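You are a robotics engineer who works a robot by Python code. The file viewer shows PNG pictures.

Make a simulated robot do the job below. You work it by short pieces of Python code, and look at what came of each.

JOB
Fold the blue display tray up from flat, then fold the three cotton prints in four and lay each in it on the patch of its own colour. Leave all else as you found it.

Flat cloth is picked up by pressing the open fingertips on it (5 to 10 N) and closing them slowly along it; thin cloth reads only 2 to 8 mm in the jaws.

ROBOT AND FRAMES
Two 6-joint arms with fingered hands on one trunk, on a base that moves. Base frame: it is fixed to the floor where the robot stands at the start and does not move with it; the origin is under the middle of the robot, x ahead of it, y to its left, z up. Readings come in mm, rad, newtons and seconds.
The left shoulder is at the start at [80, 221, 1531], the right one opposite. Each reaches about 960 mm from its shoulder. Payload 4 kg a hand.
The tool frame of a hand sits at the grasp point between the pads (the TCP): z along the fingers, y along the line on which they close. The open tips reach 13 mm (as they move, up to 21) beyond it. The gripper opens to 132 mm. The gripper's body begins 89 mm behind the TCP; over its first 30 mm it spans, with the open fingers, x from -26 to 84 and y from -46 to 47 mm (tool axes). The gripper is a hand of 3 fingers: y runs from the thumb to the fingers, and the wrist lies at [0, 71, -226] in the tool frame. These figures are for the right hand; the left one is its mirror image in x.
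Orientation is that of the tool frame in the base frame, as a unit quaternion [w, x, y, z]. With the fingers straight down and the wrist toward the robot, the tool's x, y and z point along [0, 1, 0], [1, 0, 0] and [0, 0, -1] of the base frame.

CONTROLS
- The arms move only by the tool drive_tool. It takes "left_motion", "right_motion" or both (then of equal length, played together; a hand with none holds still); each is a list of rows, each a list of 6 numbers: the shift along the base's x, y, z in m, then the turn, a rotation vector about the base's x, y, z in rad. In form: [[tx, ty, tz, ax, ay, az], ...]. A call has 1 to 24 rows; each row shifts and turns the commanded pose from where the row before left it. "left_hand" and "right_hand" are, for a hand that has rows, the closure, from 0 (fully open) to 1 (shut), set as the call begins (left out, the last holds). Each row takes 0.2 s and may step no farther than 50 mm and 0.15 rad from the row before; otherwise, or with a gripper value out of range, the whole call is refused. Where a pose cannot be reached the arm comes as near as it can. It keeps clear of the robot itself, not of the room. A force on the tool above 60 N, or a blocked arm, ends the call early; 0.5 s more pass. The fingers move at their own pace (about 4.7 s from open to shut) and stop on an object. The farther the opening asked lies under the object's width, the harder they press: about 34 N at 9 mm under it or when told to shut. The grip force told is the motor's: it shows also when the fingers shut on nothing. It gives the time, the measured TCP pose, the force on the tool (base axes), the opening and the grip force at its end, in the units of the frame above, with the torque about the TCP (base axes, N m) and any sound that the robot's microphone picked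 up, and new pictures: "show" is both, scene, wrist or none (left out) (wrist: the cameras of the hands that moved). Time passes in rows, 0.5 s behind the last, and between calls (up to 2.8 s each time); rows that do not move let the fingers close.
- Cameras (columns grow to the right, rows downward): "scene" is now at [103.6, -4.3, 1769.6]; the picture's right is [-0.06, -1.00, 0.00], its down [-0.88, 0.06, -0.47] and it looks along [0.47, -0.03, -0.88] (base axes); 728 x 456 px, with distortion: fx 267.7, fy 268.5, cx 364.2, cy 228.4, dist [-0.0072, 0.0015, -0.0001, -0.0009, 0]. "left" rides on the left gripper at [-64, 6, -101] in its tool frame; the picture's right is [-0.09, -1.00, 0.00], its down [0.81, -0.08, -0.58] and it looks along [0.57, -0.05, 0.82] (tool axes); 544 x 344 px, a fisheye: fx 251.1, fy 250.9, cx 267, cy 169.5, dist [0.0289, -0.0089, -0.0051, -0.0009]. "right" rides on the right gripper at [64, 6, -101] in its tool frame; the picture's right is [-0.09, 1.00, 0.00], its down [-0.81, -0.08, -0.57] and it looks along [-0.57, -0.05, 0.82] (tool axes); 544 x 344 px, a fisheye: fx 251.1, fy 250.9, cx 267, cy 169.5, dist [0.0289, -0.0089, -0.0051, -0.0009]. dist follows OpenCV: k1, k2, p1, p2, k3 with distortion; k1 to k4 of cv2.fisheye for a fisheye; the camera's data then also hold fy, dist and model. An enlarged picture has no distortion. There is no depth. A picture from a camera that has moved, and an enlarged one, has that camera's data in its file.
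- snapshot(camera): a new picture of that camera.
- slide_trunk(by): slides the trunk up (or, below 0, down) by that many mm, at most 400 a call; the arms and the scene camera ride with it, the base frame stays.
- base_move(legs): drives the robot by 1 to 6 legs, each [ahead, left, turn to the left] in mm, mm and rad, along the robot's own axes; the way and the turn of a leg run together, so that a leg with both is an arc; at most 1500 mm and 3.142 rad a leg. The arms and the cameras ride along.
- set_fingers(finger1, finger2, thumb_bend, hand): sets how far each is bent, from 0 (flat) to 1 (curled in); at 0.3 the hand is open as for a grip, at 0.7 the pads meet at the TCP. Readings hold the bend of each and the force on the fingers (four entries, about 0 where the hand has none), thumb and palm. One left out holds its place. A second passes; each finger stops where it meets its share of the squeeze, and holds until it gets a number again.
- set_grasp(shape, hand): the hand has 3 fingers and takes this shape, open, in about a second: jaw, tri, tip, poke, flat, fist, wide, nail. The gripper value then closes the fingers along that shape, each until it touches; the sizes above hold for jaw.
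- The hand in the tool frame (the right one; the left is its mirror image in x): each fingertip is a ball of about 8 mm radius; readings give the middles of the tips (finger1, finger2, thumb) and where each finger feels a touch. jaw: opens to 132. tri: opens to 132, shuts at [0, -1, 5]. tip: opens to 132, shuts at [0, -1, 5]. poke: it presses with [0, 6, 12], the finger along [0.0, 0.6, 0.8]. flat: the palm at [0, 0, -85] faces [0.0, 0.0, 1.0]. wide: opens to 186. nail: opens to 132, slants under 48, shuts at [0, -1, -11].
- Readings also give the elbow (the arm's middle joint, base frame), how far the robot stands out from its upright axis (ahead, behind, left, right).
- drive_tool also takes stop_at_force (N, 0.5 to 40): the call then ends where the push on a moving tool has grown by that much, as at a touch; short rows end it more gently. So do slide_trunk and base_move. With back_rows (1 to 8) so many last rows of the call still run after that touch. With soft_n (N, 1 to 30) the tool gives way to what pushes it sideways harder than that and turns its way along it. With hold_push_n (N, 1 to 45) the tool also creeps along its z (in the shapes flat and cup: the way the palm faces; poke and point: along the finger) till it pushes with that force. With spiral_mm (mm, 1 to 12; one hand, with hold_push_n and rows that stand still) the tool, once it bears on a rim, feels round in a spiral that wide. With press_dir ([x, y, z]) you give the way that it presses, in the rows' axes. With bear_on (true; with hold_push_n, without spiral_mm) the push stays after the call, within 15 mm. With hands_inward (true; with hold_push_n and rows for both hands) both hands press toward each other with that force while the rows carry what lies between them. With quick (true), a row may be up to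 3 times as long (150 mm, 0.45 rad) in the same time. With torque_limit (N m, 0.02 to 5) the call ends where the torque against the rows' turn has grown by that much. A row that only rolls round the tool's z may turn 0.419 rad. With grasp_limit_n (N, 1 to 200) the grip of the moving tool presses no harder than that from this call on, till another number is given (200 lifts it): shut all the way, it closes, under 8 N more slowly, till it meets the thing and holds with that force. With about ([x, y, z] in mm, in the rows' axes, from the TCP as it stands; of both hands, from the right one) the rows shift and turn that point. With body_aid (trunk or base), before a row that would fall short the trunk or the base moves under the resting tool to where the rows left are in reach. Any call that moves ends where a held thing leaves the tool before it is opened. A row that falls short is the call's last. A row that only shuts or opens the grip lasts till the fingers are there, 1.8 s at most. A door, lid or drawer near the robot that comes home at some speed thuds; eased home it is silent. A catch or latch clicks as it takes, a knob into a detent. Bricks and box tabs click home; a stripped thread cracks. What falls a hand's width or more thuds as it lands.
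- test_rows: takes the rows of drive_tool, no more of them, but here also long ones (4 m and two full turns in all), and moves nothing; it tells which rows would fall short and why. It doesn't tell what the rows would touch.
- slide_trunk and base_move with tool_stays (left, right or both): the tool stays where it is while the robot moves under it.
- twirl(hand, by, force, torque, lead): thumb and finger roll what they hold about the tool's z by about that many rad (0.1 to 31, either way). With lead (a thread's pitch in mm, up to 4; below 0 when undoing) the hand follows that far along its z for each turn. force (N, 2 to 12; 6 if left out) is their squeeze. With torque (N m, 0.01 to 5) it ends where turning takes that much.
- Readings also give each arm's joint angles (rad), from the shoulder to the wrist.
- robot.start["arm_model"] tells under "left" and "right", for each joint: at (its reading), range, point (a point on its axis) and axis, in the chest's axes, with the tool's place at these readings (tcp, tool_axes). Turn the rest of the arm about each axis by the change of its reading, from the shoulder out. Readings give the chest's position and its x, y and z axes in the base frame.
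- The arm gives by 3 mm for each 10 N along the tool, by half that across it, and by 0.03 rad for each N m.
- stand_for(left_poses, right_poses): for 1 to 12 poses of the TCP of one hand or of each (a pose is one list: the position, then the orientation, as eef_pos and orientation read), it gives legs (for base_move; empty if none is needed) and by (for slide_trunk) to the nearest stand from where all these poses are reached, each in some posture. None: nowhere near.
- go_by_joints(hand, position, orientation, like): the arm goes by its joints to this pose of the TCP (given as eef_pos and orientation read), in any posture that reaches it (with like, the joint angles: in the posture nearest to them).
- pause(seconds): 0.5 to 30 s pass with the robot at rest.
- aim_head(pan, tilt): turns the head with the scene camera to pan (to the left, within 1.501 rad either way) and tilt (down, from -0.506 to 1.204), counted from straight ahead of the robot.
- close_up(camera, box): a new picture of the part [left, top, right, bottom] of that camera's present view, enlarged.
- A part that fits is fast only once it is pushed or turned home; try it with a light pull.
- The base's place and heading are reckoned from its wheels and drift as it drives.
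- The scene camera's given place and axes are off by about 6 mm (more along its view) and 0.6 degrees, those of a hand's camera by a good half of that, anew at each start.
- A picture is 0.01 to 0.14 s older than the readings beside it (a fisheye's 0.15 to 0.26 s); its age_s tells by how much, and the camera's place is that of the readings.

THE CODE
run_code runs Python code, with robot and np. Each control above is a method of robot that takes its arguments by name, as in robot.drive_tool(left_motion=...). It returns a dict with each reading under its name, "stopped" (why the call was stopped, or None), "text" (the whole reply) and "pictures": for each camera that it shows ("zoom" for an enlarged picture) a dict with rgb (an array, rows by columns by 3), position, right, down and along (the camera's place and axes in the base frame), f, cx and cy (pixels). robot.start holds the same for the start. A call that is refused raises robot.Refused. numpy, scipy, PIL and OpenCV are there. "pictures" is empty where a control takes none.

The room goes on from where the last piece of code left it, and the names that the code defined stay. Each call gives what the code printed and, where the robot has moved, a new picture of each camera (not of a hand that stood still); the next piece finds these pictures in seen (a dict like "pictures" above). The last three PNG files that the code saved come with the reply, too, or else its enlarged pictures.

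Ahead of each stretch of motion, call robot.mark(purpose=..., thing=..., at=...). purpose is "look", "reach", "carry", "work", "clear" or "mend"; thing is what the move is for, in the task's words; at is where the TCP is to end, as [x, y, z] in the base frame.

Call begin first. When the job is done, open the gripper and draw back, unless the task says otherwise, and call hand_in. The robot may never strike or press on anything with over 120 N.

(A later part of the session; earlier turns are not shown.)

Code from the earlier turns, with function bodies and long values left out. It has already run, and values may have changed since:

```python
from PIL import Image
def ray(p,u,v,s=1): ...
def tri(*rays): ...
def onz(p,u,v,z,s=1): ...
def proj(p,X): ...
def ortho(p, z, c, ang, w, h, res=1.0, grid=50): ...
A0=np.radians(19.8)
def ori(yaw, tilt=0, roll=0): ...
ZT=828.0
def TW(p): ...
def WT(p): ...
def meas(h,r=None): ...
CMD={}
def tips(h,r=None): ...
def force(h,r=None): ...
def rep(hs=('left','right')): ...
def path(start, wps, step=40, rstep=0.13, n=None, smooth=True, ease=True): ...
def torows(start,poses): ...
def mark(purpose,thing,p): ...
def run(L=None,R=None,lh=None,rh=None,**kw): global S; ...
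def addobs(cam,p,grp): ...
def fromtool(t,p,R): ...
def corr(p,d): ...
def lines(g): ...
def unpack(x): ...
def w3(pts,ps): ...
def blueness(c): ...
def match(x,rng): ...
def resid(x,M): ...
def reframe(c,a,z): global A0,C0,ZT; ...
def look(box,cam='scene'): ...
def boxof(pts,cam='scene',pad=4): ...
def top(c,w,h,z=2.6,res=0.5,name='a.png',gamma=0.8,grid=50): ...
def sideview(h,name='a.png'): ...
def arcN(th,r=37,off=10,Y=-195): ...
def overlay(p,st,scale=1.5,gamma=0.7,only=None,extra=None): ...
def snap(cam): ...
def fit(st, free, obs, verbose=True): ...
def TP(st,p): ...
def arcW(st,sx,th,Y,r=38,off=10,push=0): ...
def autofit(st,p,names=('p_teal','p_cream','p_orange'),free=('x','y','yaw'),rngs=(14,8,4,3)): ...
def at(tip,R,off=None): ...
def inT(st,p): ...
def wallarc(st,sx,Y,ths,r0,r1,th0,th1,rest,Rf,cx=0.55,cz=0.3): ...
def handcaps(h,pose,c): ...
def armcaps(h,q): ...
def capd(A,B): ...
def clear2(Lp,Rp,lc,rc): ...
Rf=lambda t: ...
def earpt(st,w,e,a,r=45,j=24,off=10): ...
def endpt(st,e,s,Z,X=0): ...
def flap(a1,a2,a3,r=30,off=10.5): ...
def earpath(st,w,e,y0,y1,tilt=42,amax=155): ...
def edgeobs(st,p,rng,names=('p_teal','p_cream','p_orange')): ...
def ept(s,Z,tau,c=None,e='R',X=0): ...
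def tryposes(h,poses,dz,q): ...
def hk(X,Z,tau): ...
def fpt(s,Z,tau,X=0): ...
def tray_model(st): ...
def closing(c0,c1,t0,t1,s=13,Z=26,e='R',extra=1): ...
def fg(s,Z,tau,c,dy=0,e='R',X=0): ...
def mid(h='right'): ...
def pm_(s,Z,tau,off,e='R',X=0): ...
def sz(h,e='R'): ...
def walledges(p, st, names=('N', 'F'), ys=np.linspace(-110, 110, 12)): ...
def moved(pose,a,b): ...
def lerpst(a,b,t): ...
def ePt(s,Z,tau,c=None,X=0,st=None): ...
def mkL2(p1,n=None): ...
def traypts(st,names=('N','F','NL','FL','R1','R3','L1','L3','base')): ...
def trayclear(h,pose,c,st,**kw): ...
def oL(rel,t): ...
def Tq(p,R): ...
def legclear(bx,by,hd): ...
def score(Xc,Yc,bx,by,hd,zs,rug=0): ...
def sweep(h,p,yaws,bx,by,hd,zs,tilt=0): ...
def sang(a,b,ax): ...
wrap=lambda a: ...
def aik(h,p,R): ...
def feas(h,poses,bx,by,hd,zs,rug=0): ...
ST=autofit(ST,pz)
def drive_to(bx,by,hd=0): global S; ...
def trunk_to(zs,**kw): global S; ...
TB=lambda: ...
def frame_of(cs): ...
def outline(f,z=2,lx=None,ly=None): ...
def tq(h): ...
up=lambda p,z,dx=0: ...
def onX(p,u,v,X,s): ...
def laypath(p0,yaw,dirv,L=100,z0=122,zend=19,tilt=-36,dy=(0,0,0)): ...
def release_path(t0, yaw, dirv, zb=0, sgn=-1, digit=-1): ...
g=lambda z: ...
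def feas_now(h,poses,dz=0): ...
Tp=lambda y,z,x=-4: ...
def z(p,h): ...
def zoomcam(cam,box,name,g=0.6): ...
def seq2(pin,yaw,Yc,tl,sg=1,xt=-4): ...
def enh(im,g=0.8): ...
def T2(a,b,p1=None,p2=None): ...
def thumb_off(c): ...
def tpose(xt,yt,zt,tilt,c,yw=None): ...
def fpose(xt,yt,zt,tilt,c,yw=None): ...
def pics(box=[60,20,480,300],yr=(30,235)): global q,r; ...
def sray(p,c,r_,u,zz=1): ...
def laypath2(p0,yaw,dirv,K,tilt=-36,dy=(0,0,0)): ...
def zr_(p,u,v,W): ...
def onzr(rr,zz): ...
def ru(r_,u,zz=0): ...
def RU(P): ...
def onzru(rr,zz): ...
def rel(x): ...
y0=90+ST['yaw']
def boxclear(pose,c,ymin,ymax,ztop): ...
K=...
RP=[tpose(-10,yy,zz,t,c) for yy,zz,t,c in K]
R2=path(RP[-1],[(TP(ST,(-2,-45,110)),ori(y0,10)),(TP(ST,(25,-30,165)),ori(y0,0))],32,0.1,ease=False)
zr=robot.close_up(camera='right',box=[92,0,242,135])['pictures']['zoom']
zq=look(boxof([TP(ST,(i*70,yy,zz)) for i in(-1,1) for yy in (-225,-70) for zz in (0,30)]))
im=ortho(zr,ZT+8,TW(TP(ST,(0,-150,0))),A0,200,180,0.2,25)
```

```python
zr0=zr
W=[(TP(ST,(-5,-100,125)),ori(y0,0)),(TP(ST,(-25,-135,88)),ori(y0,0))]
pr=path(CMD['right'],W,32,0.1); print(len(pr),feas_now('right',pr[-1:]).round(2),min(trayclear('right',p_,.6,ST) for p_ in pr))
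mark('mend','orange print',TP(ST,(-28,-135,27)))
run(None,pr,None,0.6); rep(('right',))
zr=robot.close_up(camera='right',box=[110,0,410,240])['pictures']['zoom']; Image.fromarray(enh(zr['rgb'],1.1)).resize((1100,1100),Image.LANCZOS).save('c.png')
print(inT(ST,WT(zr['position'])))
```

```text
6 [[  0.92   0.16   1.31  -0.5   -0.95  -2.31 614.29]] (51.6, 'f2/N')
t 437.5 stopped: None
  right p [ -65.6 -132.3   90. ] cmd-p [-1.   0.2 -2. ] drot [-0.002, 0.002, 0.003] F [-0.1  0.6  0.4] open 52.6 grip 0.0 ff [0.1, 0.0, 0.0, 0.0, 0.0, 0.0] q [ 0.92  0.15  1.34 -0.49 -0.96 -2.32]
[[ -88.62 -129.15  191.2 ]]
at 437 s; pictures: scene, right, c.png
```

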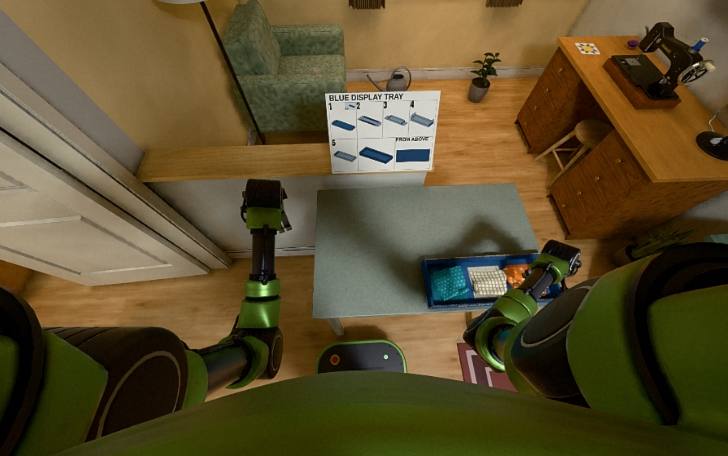

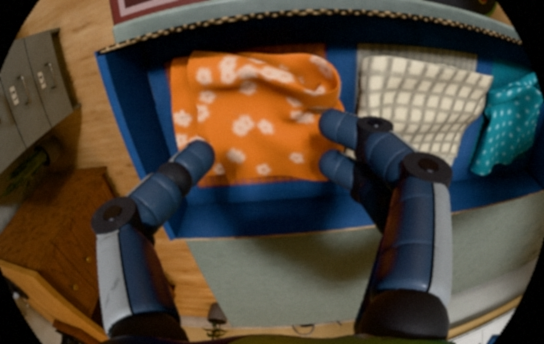

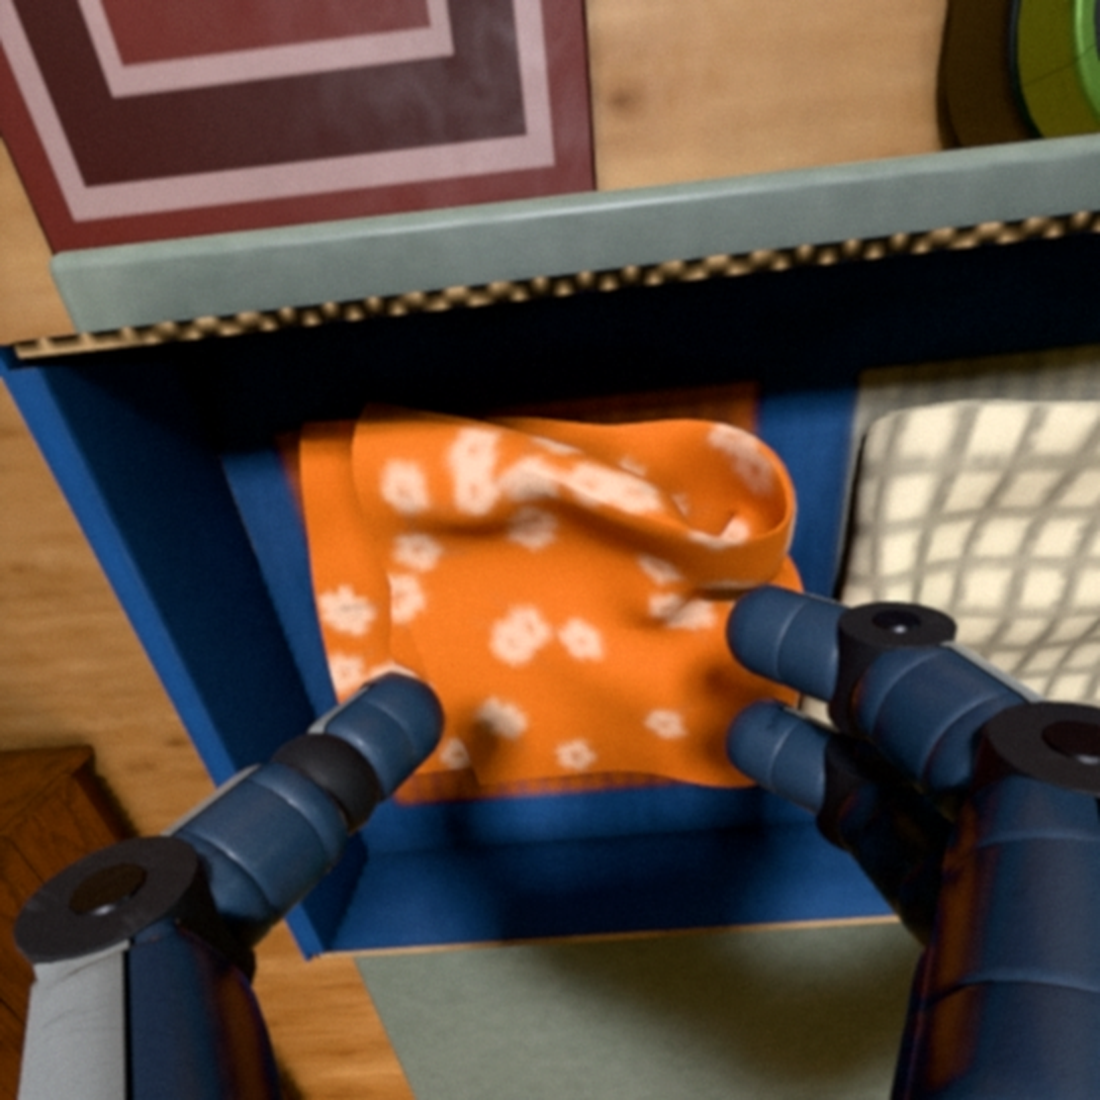

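```python
for nm,a,b in [('rim top',(740,465),(720,541)),('hood flower',(835,562),(735,587)),('rim front flower',(790,340),(738,448)),('flower on edge',(595,388),(612,484)),('flower2',(487,385),(528,480)),('near corner',(275,292),(367,406)),
               ('flower end',(333,410),(405,486)),('flower pair',(418,352),(476,448)),('flower pair2',(428,420),(476,490)),('flower in',(395,533),(418,551)),('flower edge',(400,612),(406,596)),('flower in2',(540,487),(533,528)),('centre flower',(582,682),(520,636)),('centre2',(671,682),(582,638)),
               ('far corner',(597,951),(482,784)),('far flower',(586,824),(503,718)),('far flower2',(718,892),(575,755)),('far flower3',(827,827),(665,723)),('bottom flower',(322,638),(347,610)),('bottom near',(200,330),(303,422)),('valley',(765,612),(665,607))]:
    x,e=tri(zr_(zr0,*a,1100),zr_(zr,*b,1100)); print(nm,inT(ST,WT(x)).round(1),e)
```

```text
rim top [[ -35.1 -102.4   32.9]] [0.6, 0.6]
hood flower [[-18.  -95.3  18.2]] [0.0, 0.0]
rim front flower [[-51.2 -94.9  13. ]] [0.3, 0.3]
flower on edge [[ -47.8 -126.5   22.2]] [0.5, 0.5]
flower2 [[ -49.9 -146.7   17.6]] [0.3, 0.3]
near corner [[ -67.3 -187.3   -1.5]] [0.4, 0.4]
flower end [[ -49.5 -179.5    9.3]] [0.4, 0.4]
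flower pair [[ -56.4 -159.7   10.3]] [0.9, 0.9]
flower pair2 [[ -46.9 -161.3   12.5]] [1.1, 1.1]
flower in [[ -30.  -182.5    1.4]] [0.6, 0.6]
flower edge [[ -16.5 -189.9   -1. ]] [0.3, 0.3]
flower in2 [[ -34.9 -148.5    7.7]] [0.8, 0.8]
centre flower [[  -0.8 -157.8    0.7]] [0.6, 0.6]
centre2 [[   0.7 -138.7    2.9]] [0.6, 0.6]
far corner [[  58.1 -180.9   -4.1]] [0.1, 0.1]
far flower [[  26.9 -167.5    2.7]] [0.5, 0.5]
far flower2 [[  45.4 -145.4    0.3]] [0.2, 0.2]
far flower3 [[  31.8 -114.4    5.9]] [0.4, 0.4]
bottom flower [[ -13.1 -209.5   -3.2]] [0.2, 0.2]
bottom near [[ -64.3 -207.6   -8. ]] [0.7, 0.7]
valley [[ -10.4 -113.5    9.9]] [0.1, 0.1]
at 437 s; pictures: none, as the robot has not moved
```

```python
G=(TP(ST,(-30,-100,25)),ori(y0,3))
print(trayclear('right',G,.72,ST),trayclear('right',G,1,ST),boxclear((G[0]+[0,0,2],G[1]),.72,-58,60,24),boxclear((G[0]+[0,0,2],G[1]),1,-58,60,24))
for p_ in [(np.array([170,520,170.]),ori(75,15)),(np.array([150,470,100.]),ori(68,22)),(np.array([110,400,40.]),ori(58,30)),(np.array([85,370,20.]),ori(52,35))]:
    print(feas_now('right',[p_]).round(2),feas_now('right',[p_],dz=-100).round(2))
```

```text
(34.2, 'f1/N') (34.2, 'f1/N') 6.0 18.1
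[[ -0.46   0.52   1.06  -0.34  -1.86  -0.9  657.29]] [[ -0.46   0.53   1.33  -0.38  -2.13  -1.01 611.36]]
[[ -0.34   0.36   1.1   -0.23  -1.67  -0.84 651.14]] [[ -0.34   0.34   1.42  -0.25  -1.97  -0.92 592.97]]
[[ -0.18   0.15   1.19  -0.13  -1.47  -0.81 636.19]] [[ -0.18   0.1    1.55  -0.13  -1.77  -0.85 565.14]]
[[ -0.08   0.04   1.25  -0.07  -1.35  -0.81 626.36]] [[ -0.08  -0.02   1.62  -0.07  -1.66  -0.83 549.45]]
at 437 s; pictures: none, as the robot has not moved
```

```python
pr=path(CMD['right'],[(G[0]+[0,-3,35],G[1]),G],20,0.1)
mark('mend','orange print',G[0])
run(None,pr,None,0.72); print(inT(ST,tips('right')).round(1),force('right'))
run(None,[CMD['right']]*8,None,1,grasp_limit_n=20); rep(('right',)); print(inT(ST,tips('right')).round(1))
zr=robot.close_up(camera='right',box=[90,10,430,280])['pictures']['zoom']; Image.fromarray(enh(zr['rgb'],0.8)).resize((900,900),Image.LANCZOS).save('c.png')
```

```text
[[ -40.8  -72.9   22.1]
 [ -17.2  -72.9   22.7]
 [ -30.  -126.3   20.9]] [ 0.19 -0.07  0.1 ]
t 442.6 stopped: None
  >> left_mean force: [0.17, -0.52, -0.48]
  >> right_mean force: [0.06, -0.05, 0.98]
  right p [-71.3 -96.6  27. ] cmd-p [-0.4 -0.5 -2. ] drot [-0.002, 0.002, 0.003] F [ 0.2 -0.2  1.4] open 0.0 grip 19.5 ff [0.0, 0.0, 0.1, 0.0, 0.0, 0.0] q [ 0.9   0.14  1.17 -0.52 -0.85 -2.21]
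[[ -41.1  -94.1   21.6]
 [ -17.9  -95.    20.9]
 [ -30.3 -111.6   22.6]]
at 443 s; pictures: scene, right, c.png
```

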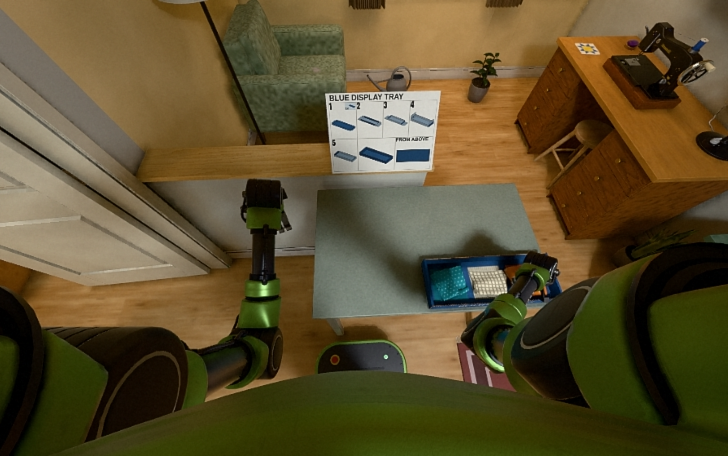

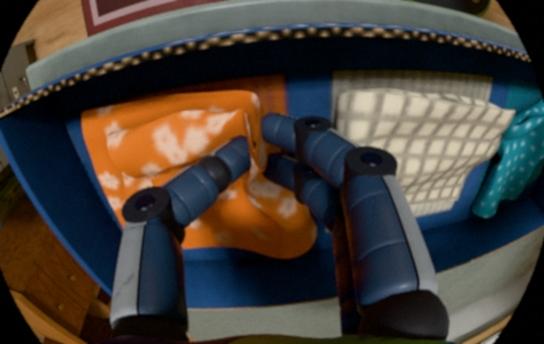

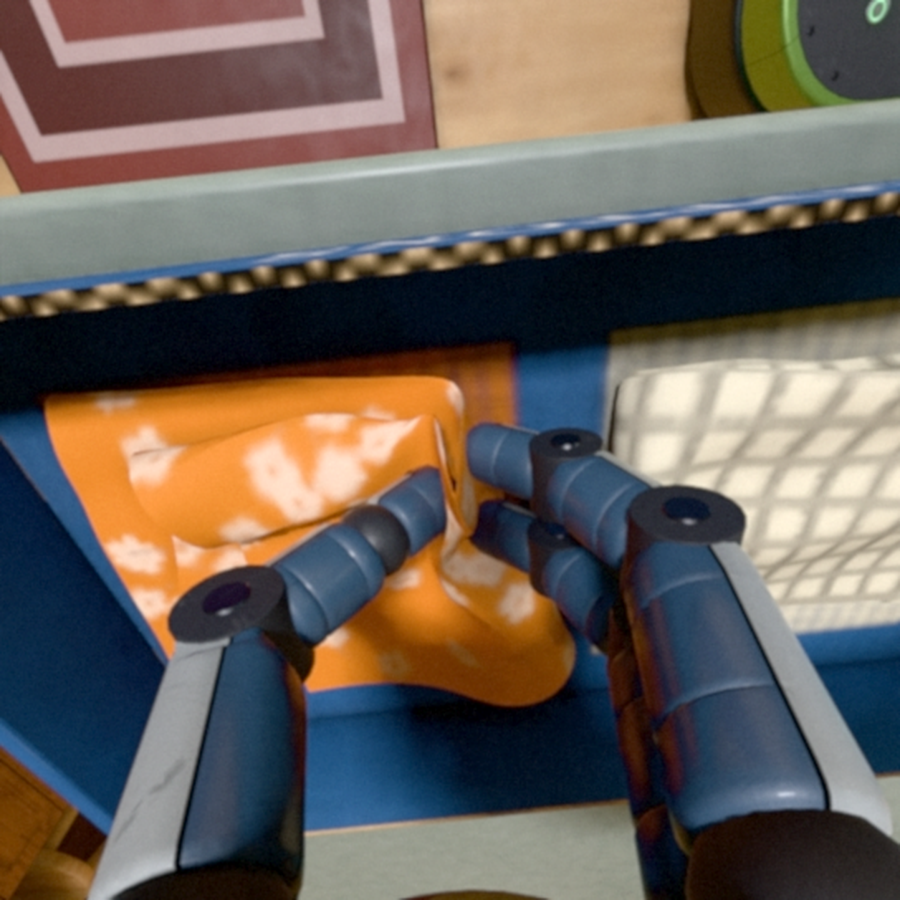

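```python
W=[(TP(ST,(-24,-120,62)),ori(y0,3)),(TP(ST,(-14,-148,125)),ori(y0,3)),(TP(ST,(-6,-155,190)),ori(y0,3)),(TP(ST,(10,-140,238)),ori(y0,3))]
pr=path(CMD['right'],W,26,0.1); print(len(pr),feas_now('right',pr[-1:]).round(2))
mark('mend','orange print',(100,390,20))
run(None,pr); rep(('right',))
m=meas('right')[0]
zr=robot.close_up(camera='right',box=[120,0,420,280])['pictures']['zoom']; Image.fromarray(enh(zr['rgb'],0.8)).resize((900,900),Image.LANCZOS).save('c.png')
zq=look(boxof([(m[0]+i*110,m[1]+j*110,zz) for i in(-1,1) for j in (-1,1) for zz in (20,250)])); Image.fromarray(enh(zq['rgb'])).resize((1456,912),Image.LANCZOS).save('a.png')
```

```text
10 [[  0.88   0.26   1.63  -0.4   -1.38  -2.48 546.76]]
t 445.2 stopped: None
  right p [ -31.2 -136.5  239.8] cmd-p [-0.3 -0.4 -1.8] drot [-0.002, 0.002, 0.003] F [ 0.4  0.4 -0.6] open 0.0 grip 20.1 ff [0.0, 0.0, 0.1, 0.0, 0.0, 0.0] q [ 0.89  0.25  1.65 -0.39 -1.39 -2.49]
at 446 s; pictures: scene, right, c.png, a.png
```

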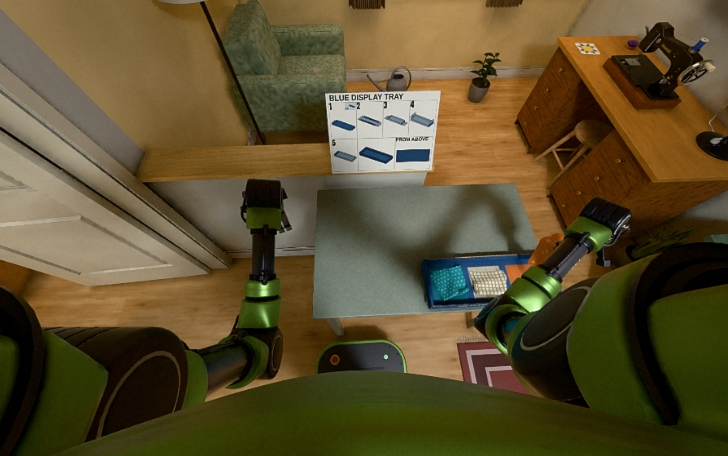

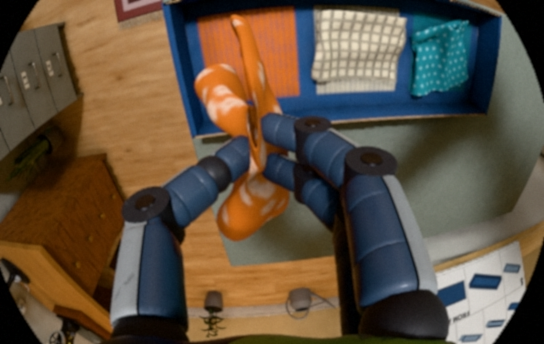

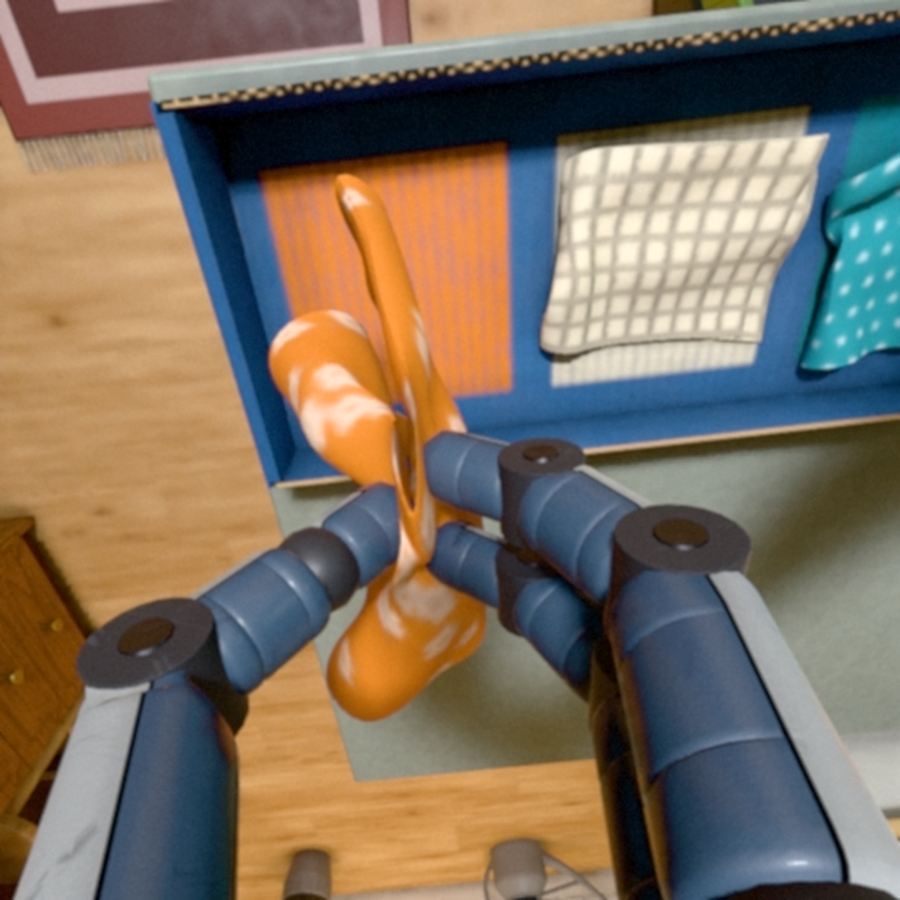

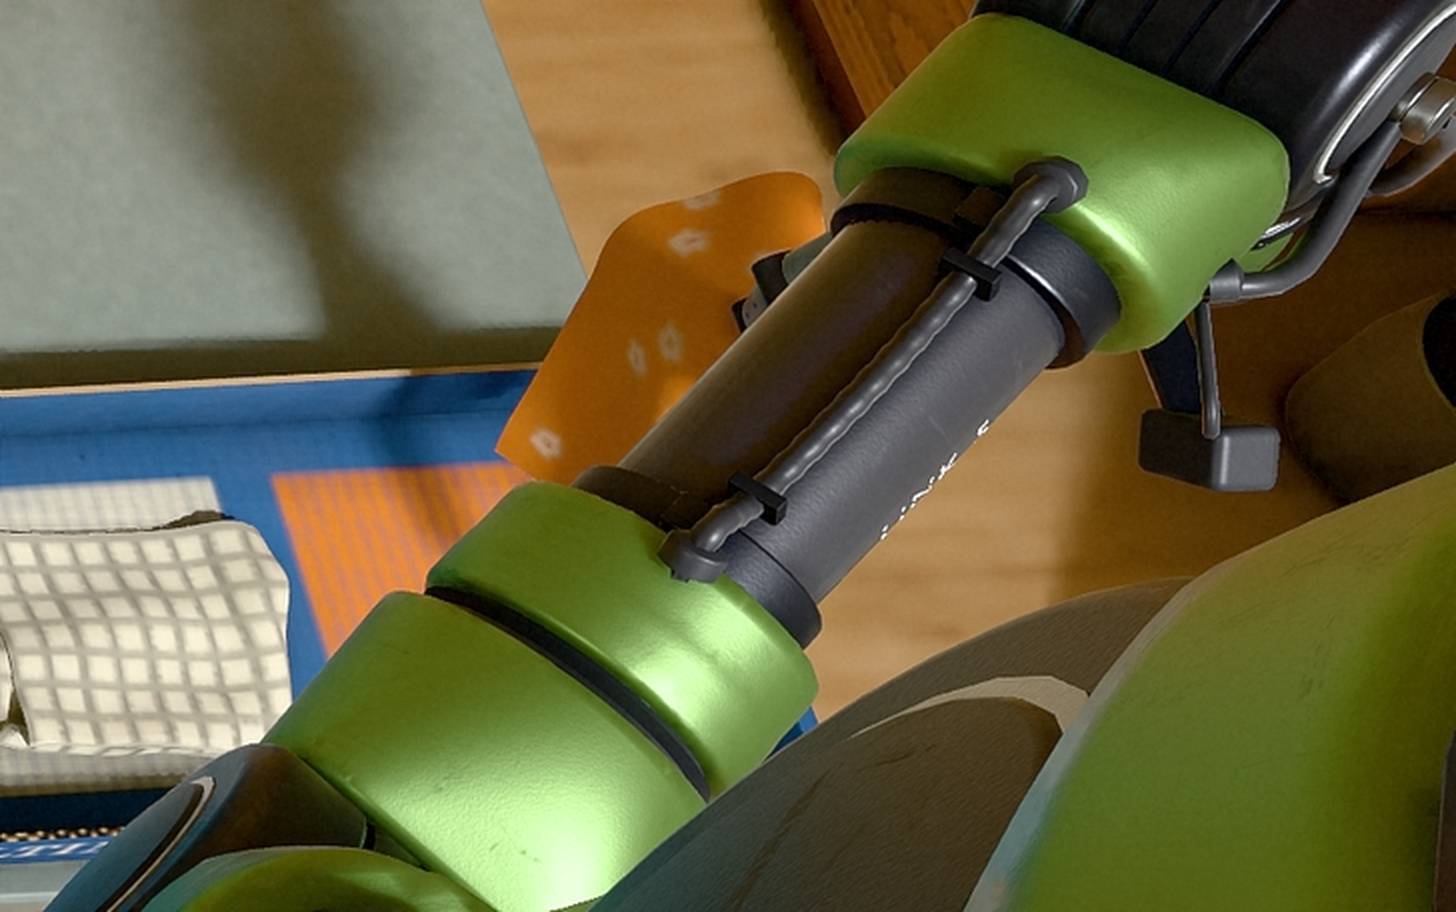

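```python
W1=[(np.array([60,60,238.]),ori(y0,8)),(np.array([110,380,205.]),ori(y0,20)),(np.array([120,565,172.]),ori(y0,27)),(np.array([120,592,146.]),ori(y0,28))]
K5=[(575,130,28),(545,119,28),(515,102,29),(487,80,31),(460,56,34),(438,36,38),(420,25,40)]
P5=[(np.array([120,yy,zz],float),ori(y0,t)) for yy,zz,t in K5]
pr1=path(CMD['right'],W1,42,0.1); pr2=path(pr1[-1],P5,24,0.1)
print(len(pr1),len(pr2)); print(feas_now('right',pr1+pr2).round(2)[::2]); print(clear2([CMD['left']],pr1+pr2,.66,1)); print(CMD['left'][0])
```

```text
20 10
[[  0.84   0.24   1.65  -0.41  -1.41  -2.45 541.76]
 [  0.68   0.2    1.71  -0.46  -1.51  -2.32 527.68]
 [  0.51   0.18   1.75  -0.49  -1.62  -2.19 517.49]
 [  0.35   0.15   1.79  -0.5   -1.72  -2.06 509.04]
 [  0.19   0.14   1.79  -0.48  -1.8   -1.91 509.17]
 [  0.03   0.15   1.75  -0.44  -1.86  -1.74 518.17]
 [ -0.13   0.17   1.68  -0.39  -1.88  -1.56 534.79]
 [ -0.27   0.22   1.59  -0.33  -1.88  -1.39 557.61]
 [ -0.41   0.3    1.44  -0.26  -1.84  -1.22 588.62]
 [ -0.51   0.38   1.25  -0.19  -1.73  -1.08 626.99]
 [ -0.52   0.39   1.15  -0.18  -1.65  -1.06 643.35]
 [ -0.45   0.34   1.17  -0.19  -1.6   -1.13 639.39]
 [ -0.36   0.3    1.15  -0.17  -1.52  -1.2  642.41]
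 [ -0.26   0.28   1.08  -0.12  -1.39  -1.29 654.86]
 [ -0.13   0.29   0.93  -0.02  -1.23  -1.43 674.45]]
(74.3, 'wrist/wrist')
[125.19 730.11 254.3 ]
at 446 s; pictures: none, as the robot has not moved
```

```python
mark('mend','orange print',P5[-1][0])
run(None,pr1+pr2); rep(('right',))
zr=robot.close_up(camera='right',box=[190,0,480,270])['pictures']['zoom']; Image.fromarray(enh(zr['rgb'],0.8)).resize((900,900),Image.LANCZOS).save('c.png')
p=top((140,490),300,260,z=6,res=0.35,name='a.png')
zl=robot.close_up(camera='left',box=[120,130,330,300])['pictures']['zoom']; Image.fromarray(enh(zl['rgb'],0.8)).resize((900,900),Image.LANCZOS).save('b.png')
```

```text
t 454.2 stopped: None
  right p [120.9 420.4  26.3] cmd-p [-0.9 -0.4 -1.3] drot [-0.006, 0.001, -0.001] F [-1.2  0.9  0.5] open 0.0 grip 19.4 ff [0.0, 0.0, 0.0, 0.0, 0.0, 0.0] q [-0.1   0.28  0.94  0.   -1.22 -1.48]
at 454 s; pictures: scene, right, c.png, a.png, b.png
```

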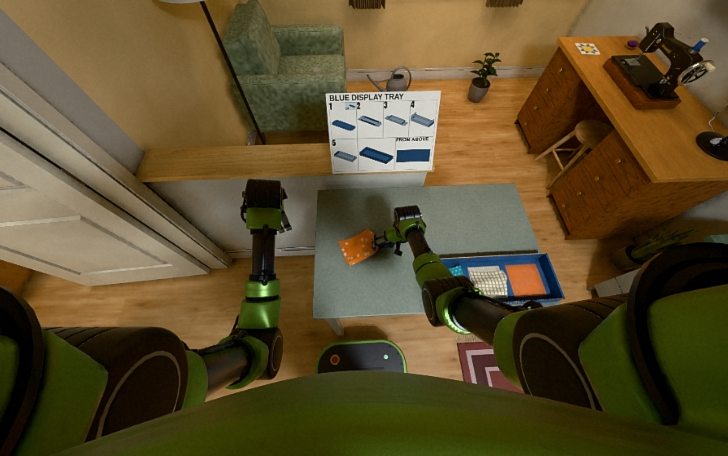

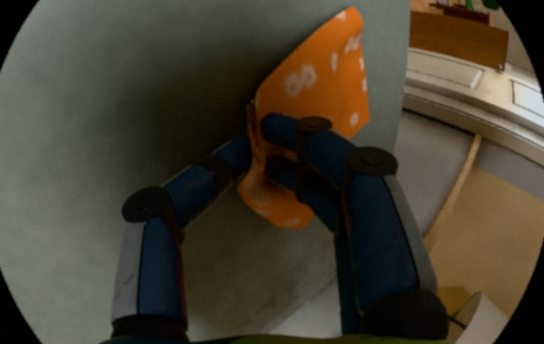

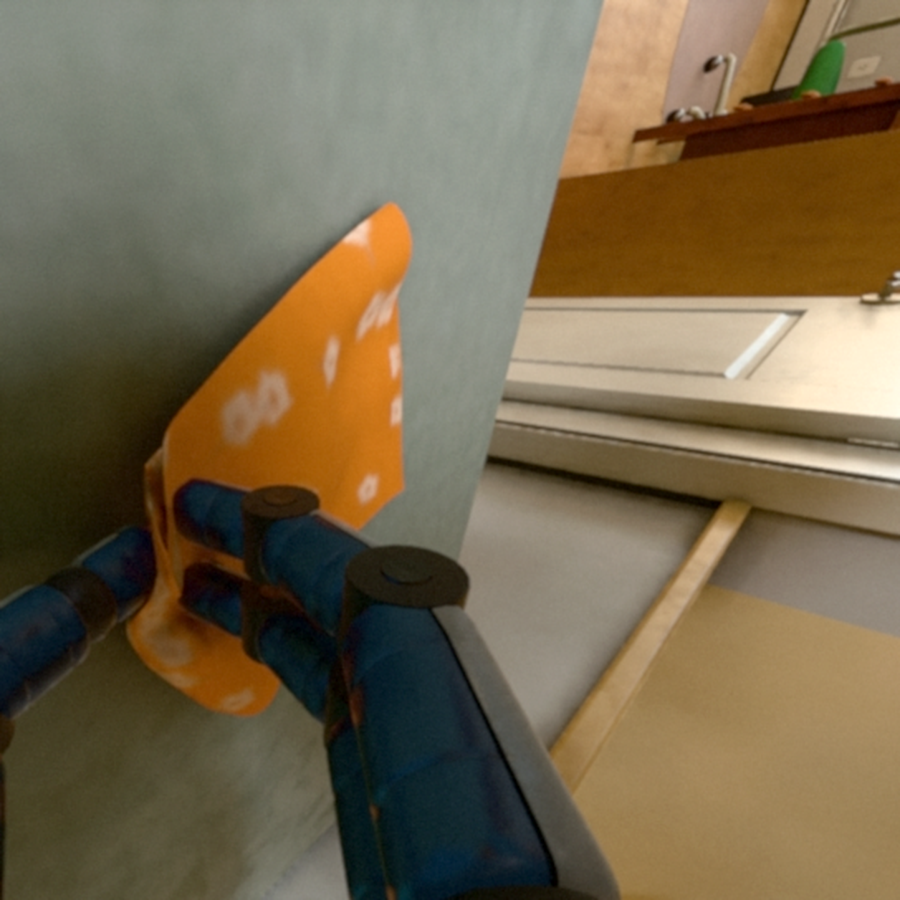

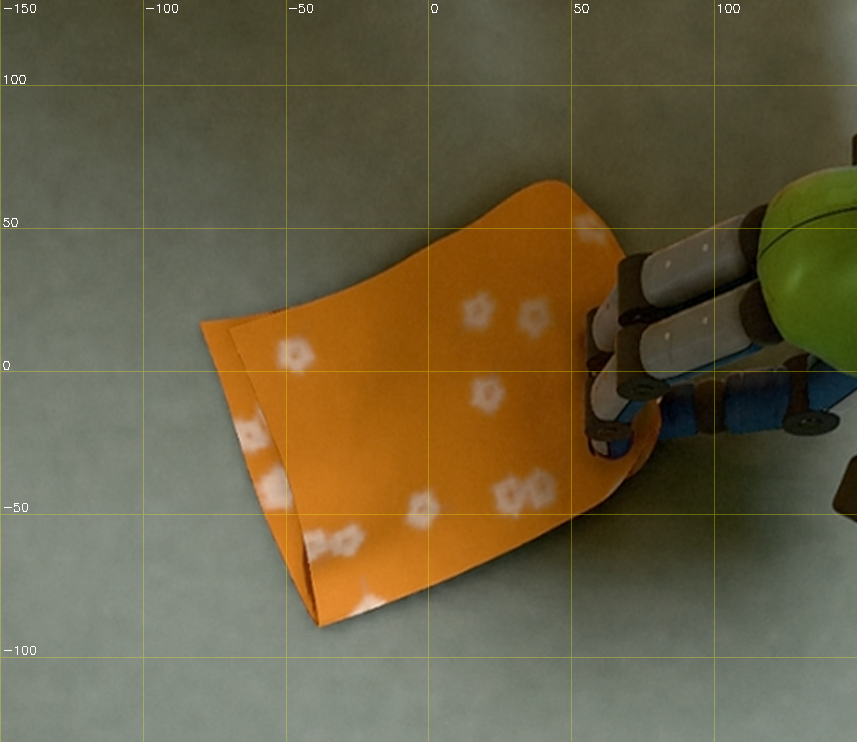

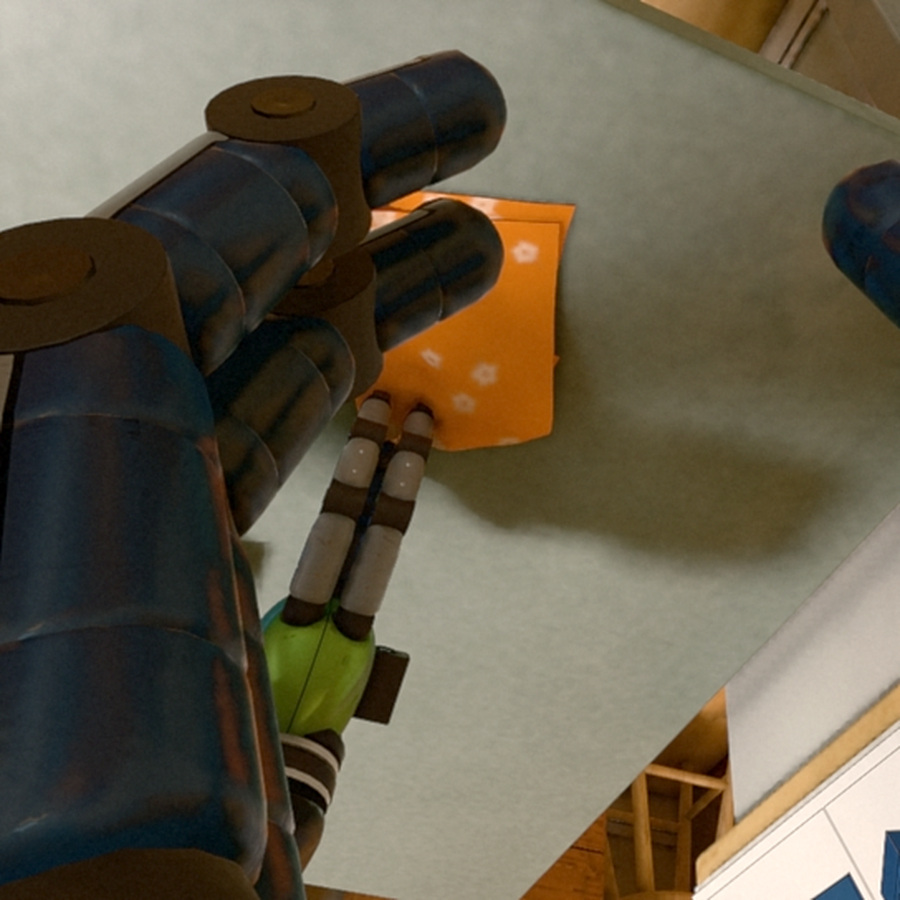

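```python
def ru(r_,u,zz=0): return np.array([140+u-1.5,490-r_,zz],float)
def RU(P): P=np.atleast_2d(P); return np.c_[490-P[:,1],P[:,0]-138.5,P[:,2]].round(1)
A_=ru(-38,-89); B_=ru(65,-45); e_=(B_-A_)/np.linalg.norm(B_-A_); print(A_,B_,e_)
for dz in (0,-60,-120):
    print(dz); print(feas_now('right',[(np.array([65,520,15.]),ori(23,0,0)),(np.array([65,520,15.]),ori(23,0,25)),(np.array([65,520,15.]),ori(23,0,-25)),(np.array([105,425,130.]),ori(23,0,0)),(np.array([150,315,15.]),ori(23,0,30)),(np.array([150,315,15.]),ori(23,0,-30))],dz=dz).round(2))
print(ori(23,0,25)[:,2])
```

```text
[ 49.5 528.    0. ] [ 93.5 425.    0. ] [ 0.39 -0.92  0.  ]
0
[[ -0.52   0.71   0.21   0.08  -1.61   0.09 734.64]
 [ -0.34   0.68   0.21   0.29  -1.65  -0.31 747.41]
 [ -0.69   0.7    0.21  -0.13  -1.71   0.49 763.39]
 [ -0.33   0.43   1.05  -0.06  -2.18  -0.09 658.33]
 [  0.08   0.73   0.21   0.05  -1.79  -0.68 799.4 ]
 [ -0.31   0.67   0.21  -0.45  -1.62   0.26 753.3 ]]
-60
[[ -0.52   0.51   0.75   0.08  -1.96   0.12 694.61]
 [ -0.34   0.55   0.62   0.31  -1.91  -0.23 706.33]
 [ -0.69   0.76   0.21  -0.13  -1.77   0.48 723.2 ]
 [ -0.33   0.41   1.26  -0.07  -2.37  -0.11 624.5 ]
 [  0.08   0.79   0.21   0.05  -1.85  -0.68 760.42]
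 [ -0.31   0.58   0.53  -0.47  -1.82   0.16 711.78]]
-120
[[ -0.52   0.44   1.06   0.09  -2.19   0.15 657.63]
 [ -0.34   0.44   0.98   0.35  -2.16  -0.14 668.11]
 [ -0.69   0.53   0.84  -0.15  -2.16   0.42 685.9 ]
 [ -0.33   0.42   1.41  -0.08  -2.53  -0.13 594.82]
 [  0.08   0.85   0.21   0.05  -1.91  -0.68 724.32]
 [ -0.31   0.45   0.95  -0.52  -2.07   0.01 673.06]]
[-0.17  0.39 -0.91]
at 454 s; pictures: none, as the robot has not moved
```

```python
import inspect
rep()
top((140,490),300,260,z=4,res=0.3,name='a.png')
```

```text
t 454.2 stopped: None
  left p [125.5 729.8 255.4] cmd-p [-0.3  0.3 -1.1] drot [-0.001, 0.001, -0.003] F [ 0.  -0.8 -0.2] open 44.4 grip 0.0 ff [0.1, 0.0, 0.1, 0.1, 0.1, 0.0] q [-0.05  0.05  1.94 -0.26 -1.35 -2.77]
  right p [120.9 420.4  26.3] cmd-p [-0.9 -0.4 -1.3] drot [-0.006, 0.001, -0.001] F [-1.2  0.9  0.5] open 0.0 grip 19.4 ff [0.0, 0.0, 0.0, 0.0, 0.0, 0.0] q [-0.1   0.28  0.94  0.   -1.22 -1.48]
at 454 s; pictures: a.png
```

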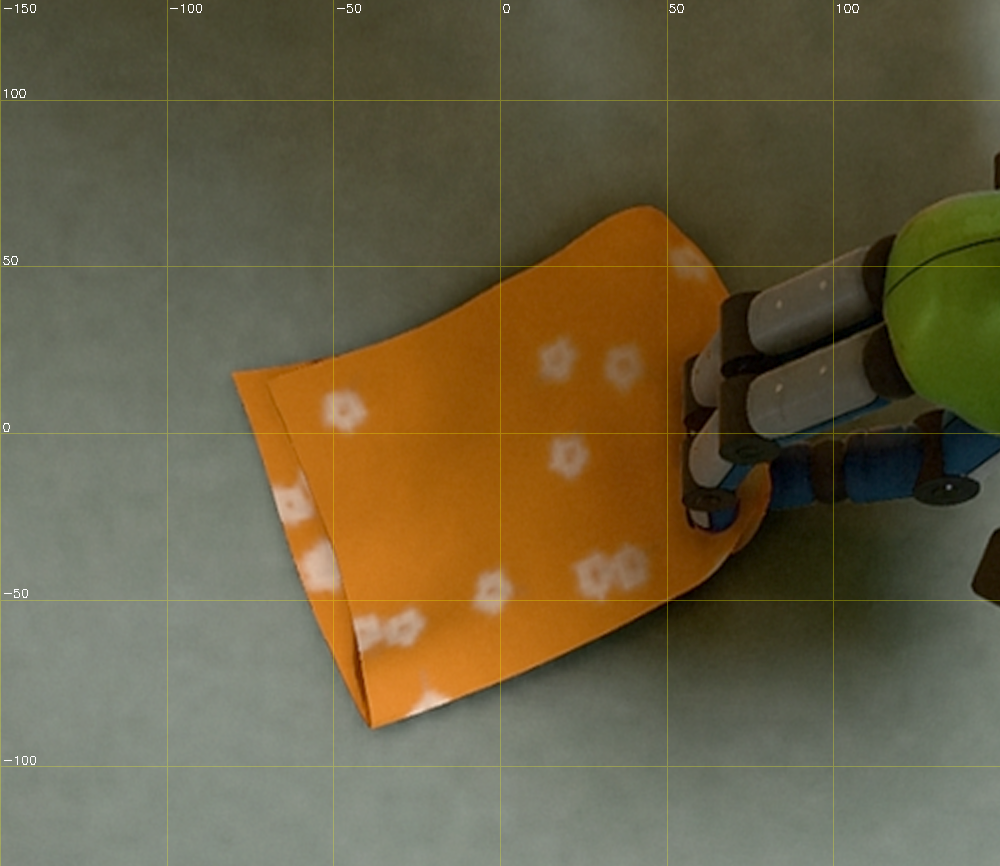

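```python
p=snap('scene'); Image.fromarray(p['rgb']).resize((1456,912)).save('a.png')
pr=zoomcam('right',[0,0,544,344],'b.png')
pl=zoomcam('left',[0,0,544,344],'c.png')
```

```text
at 454 s; pictures: a.png, b.png, c.png
```

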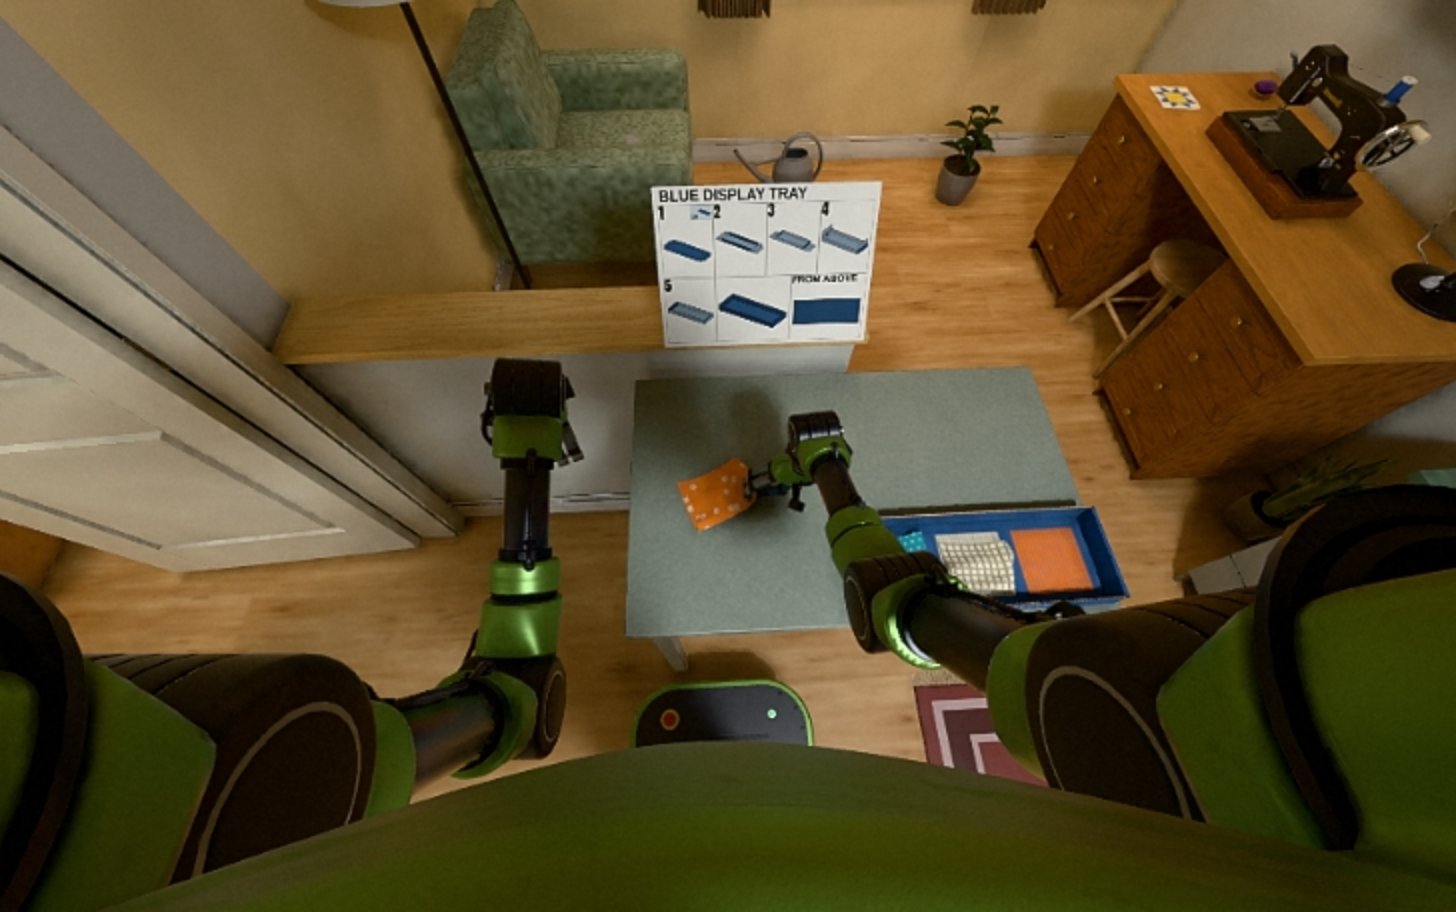

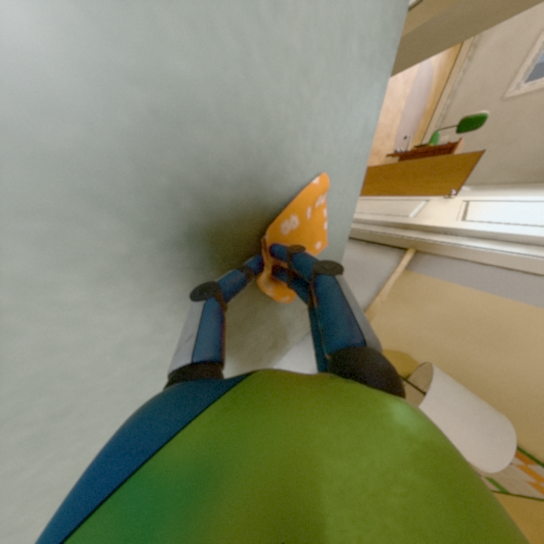

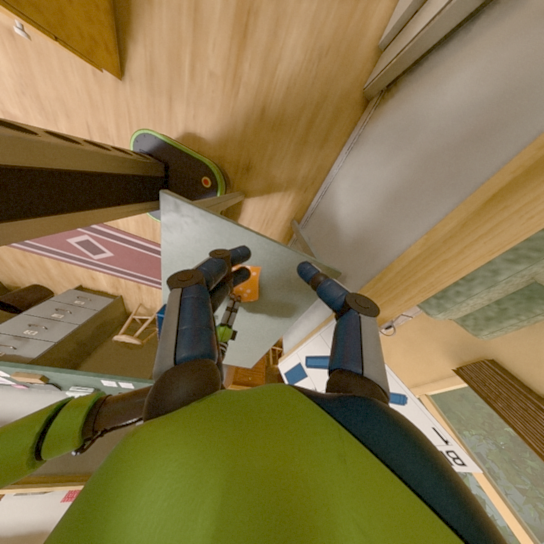

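```python
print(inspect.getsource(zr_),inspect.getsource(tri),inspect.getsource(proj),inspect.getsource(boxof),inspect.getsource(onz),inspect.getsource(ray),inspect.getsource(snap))
bx=boxof([(40,540,0),(100,410,0),(100,410,40),(40,540,40),(110,540,0)],cam='right'); print(bx)
pr=look(bx,'right'); im=pr['rgb']; print(im.shape)
Image.fromarray(enh(im,0.9)).resize((im.shape[1]*2,im.shape[0]*2),Image.LANCZOS).save('b.png')
bs=boxof([(30,580,0),(210,580,0),(210,400,0),(30,400,0)]); print(bs)
ps=look(bs); print(ps['rgb'].shape); Image.fromarray(enh(ps['rgb'],0.8)).save('a.png')
```

```text
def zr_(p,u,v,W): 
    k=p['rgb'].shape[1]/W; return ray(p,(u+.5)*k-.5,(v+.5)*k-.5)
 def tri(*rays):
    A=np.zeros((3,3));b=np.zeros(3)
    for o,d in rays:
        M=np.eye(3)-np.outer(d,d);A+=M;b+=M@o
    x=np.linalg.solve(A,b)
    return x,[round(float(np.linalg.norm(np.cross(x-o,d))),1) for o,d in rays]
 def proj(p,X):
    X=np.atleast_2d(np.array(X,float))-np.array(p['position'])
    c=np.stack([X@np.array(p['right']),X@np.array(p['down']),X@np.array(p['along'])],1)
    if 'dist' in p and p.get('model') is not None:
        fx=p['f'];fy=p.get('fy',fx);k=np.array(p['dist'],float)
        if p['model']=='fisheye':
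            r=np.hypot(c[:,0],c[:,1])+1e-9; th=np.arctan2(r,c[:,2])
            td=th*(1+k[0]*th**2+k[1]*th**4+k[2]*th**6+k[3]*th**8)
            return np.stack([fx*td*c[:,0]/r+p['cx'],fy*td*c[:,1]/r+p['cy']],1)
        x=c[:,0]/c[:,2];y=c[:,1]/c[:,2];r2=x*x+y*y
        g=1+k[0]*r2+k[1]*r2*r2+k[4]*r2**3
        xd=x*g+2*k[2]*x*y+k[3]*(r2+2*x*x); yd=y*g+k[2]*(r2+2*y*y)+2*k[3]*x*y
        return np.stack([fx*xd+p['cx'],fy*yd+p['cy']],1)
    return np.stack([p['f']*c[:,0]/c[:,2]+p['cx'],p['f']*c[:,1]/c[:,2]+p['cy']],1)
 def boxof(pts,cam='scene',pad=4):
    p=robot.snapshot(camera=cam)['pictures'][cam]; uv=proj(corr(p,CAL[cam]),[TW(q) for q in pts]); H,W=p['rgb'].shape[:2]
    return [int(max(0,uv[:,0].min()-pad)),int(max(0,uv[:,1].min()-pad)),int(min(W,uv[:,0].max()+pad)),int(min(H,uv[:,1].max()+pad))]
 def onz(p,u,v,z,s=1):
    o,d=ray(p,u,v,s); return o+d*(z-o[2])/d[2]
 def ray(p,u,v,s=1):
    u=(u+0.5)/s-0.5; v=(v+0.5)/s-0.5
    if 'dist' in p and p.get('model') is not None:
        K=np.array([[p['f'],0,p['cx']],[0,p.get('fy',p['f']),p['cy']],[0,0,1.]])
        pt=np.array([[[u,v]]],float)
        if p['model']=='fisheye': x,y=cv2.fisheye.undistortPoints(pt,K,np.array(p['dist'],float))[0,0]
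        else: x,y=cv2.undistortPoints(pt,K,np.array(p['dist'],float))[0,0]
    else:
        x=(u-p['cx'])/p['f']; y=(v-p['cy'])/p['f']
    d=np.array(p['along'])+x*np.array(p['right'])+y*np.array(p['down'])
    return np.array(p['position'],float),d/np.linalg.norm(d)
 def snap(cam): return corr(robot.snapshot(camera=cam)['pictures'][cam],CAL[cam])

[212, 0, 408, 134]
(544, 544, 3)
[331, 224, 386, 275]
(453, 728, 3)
at 454 s; pictures: b.png, a.png
```

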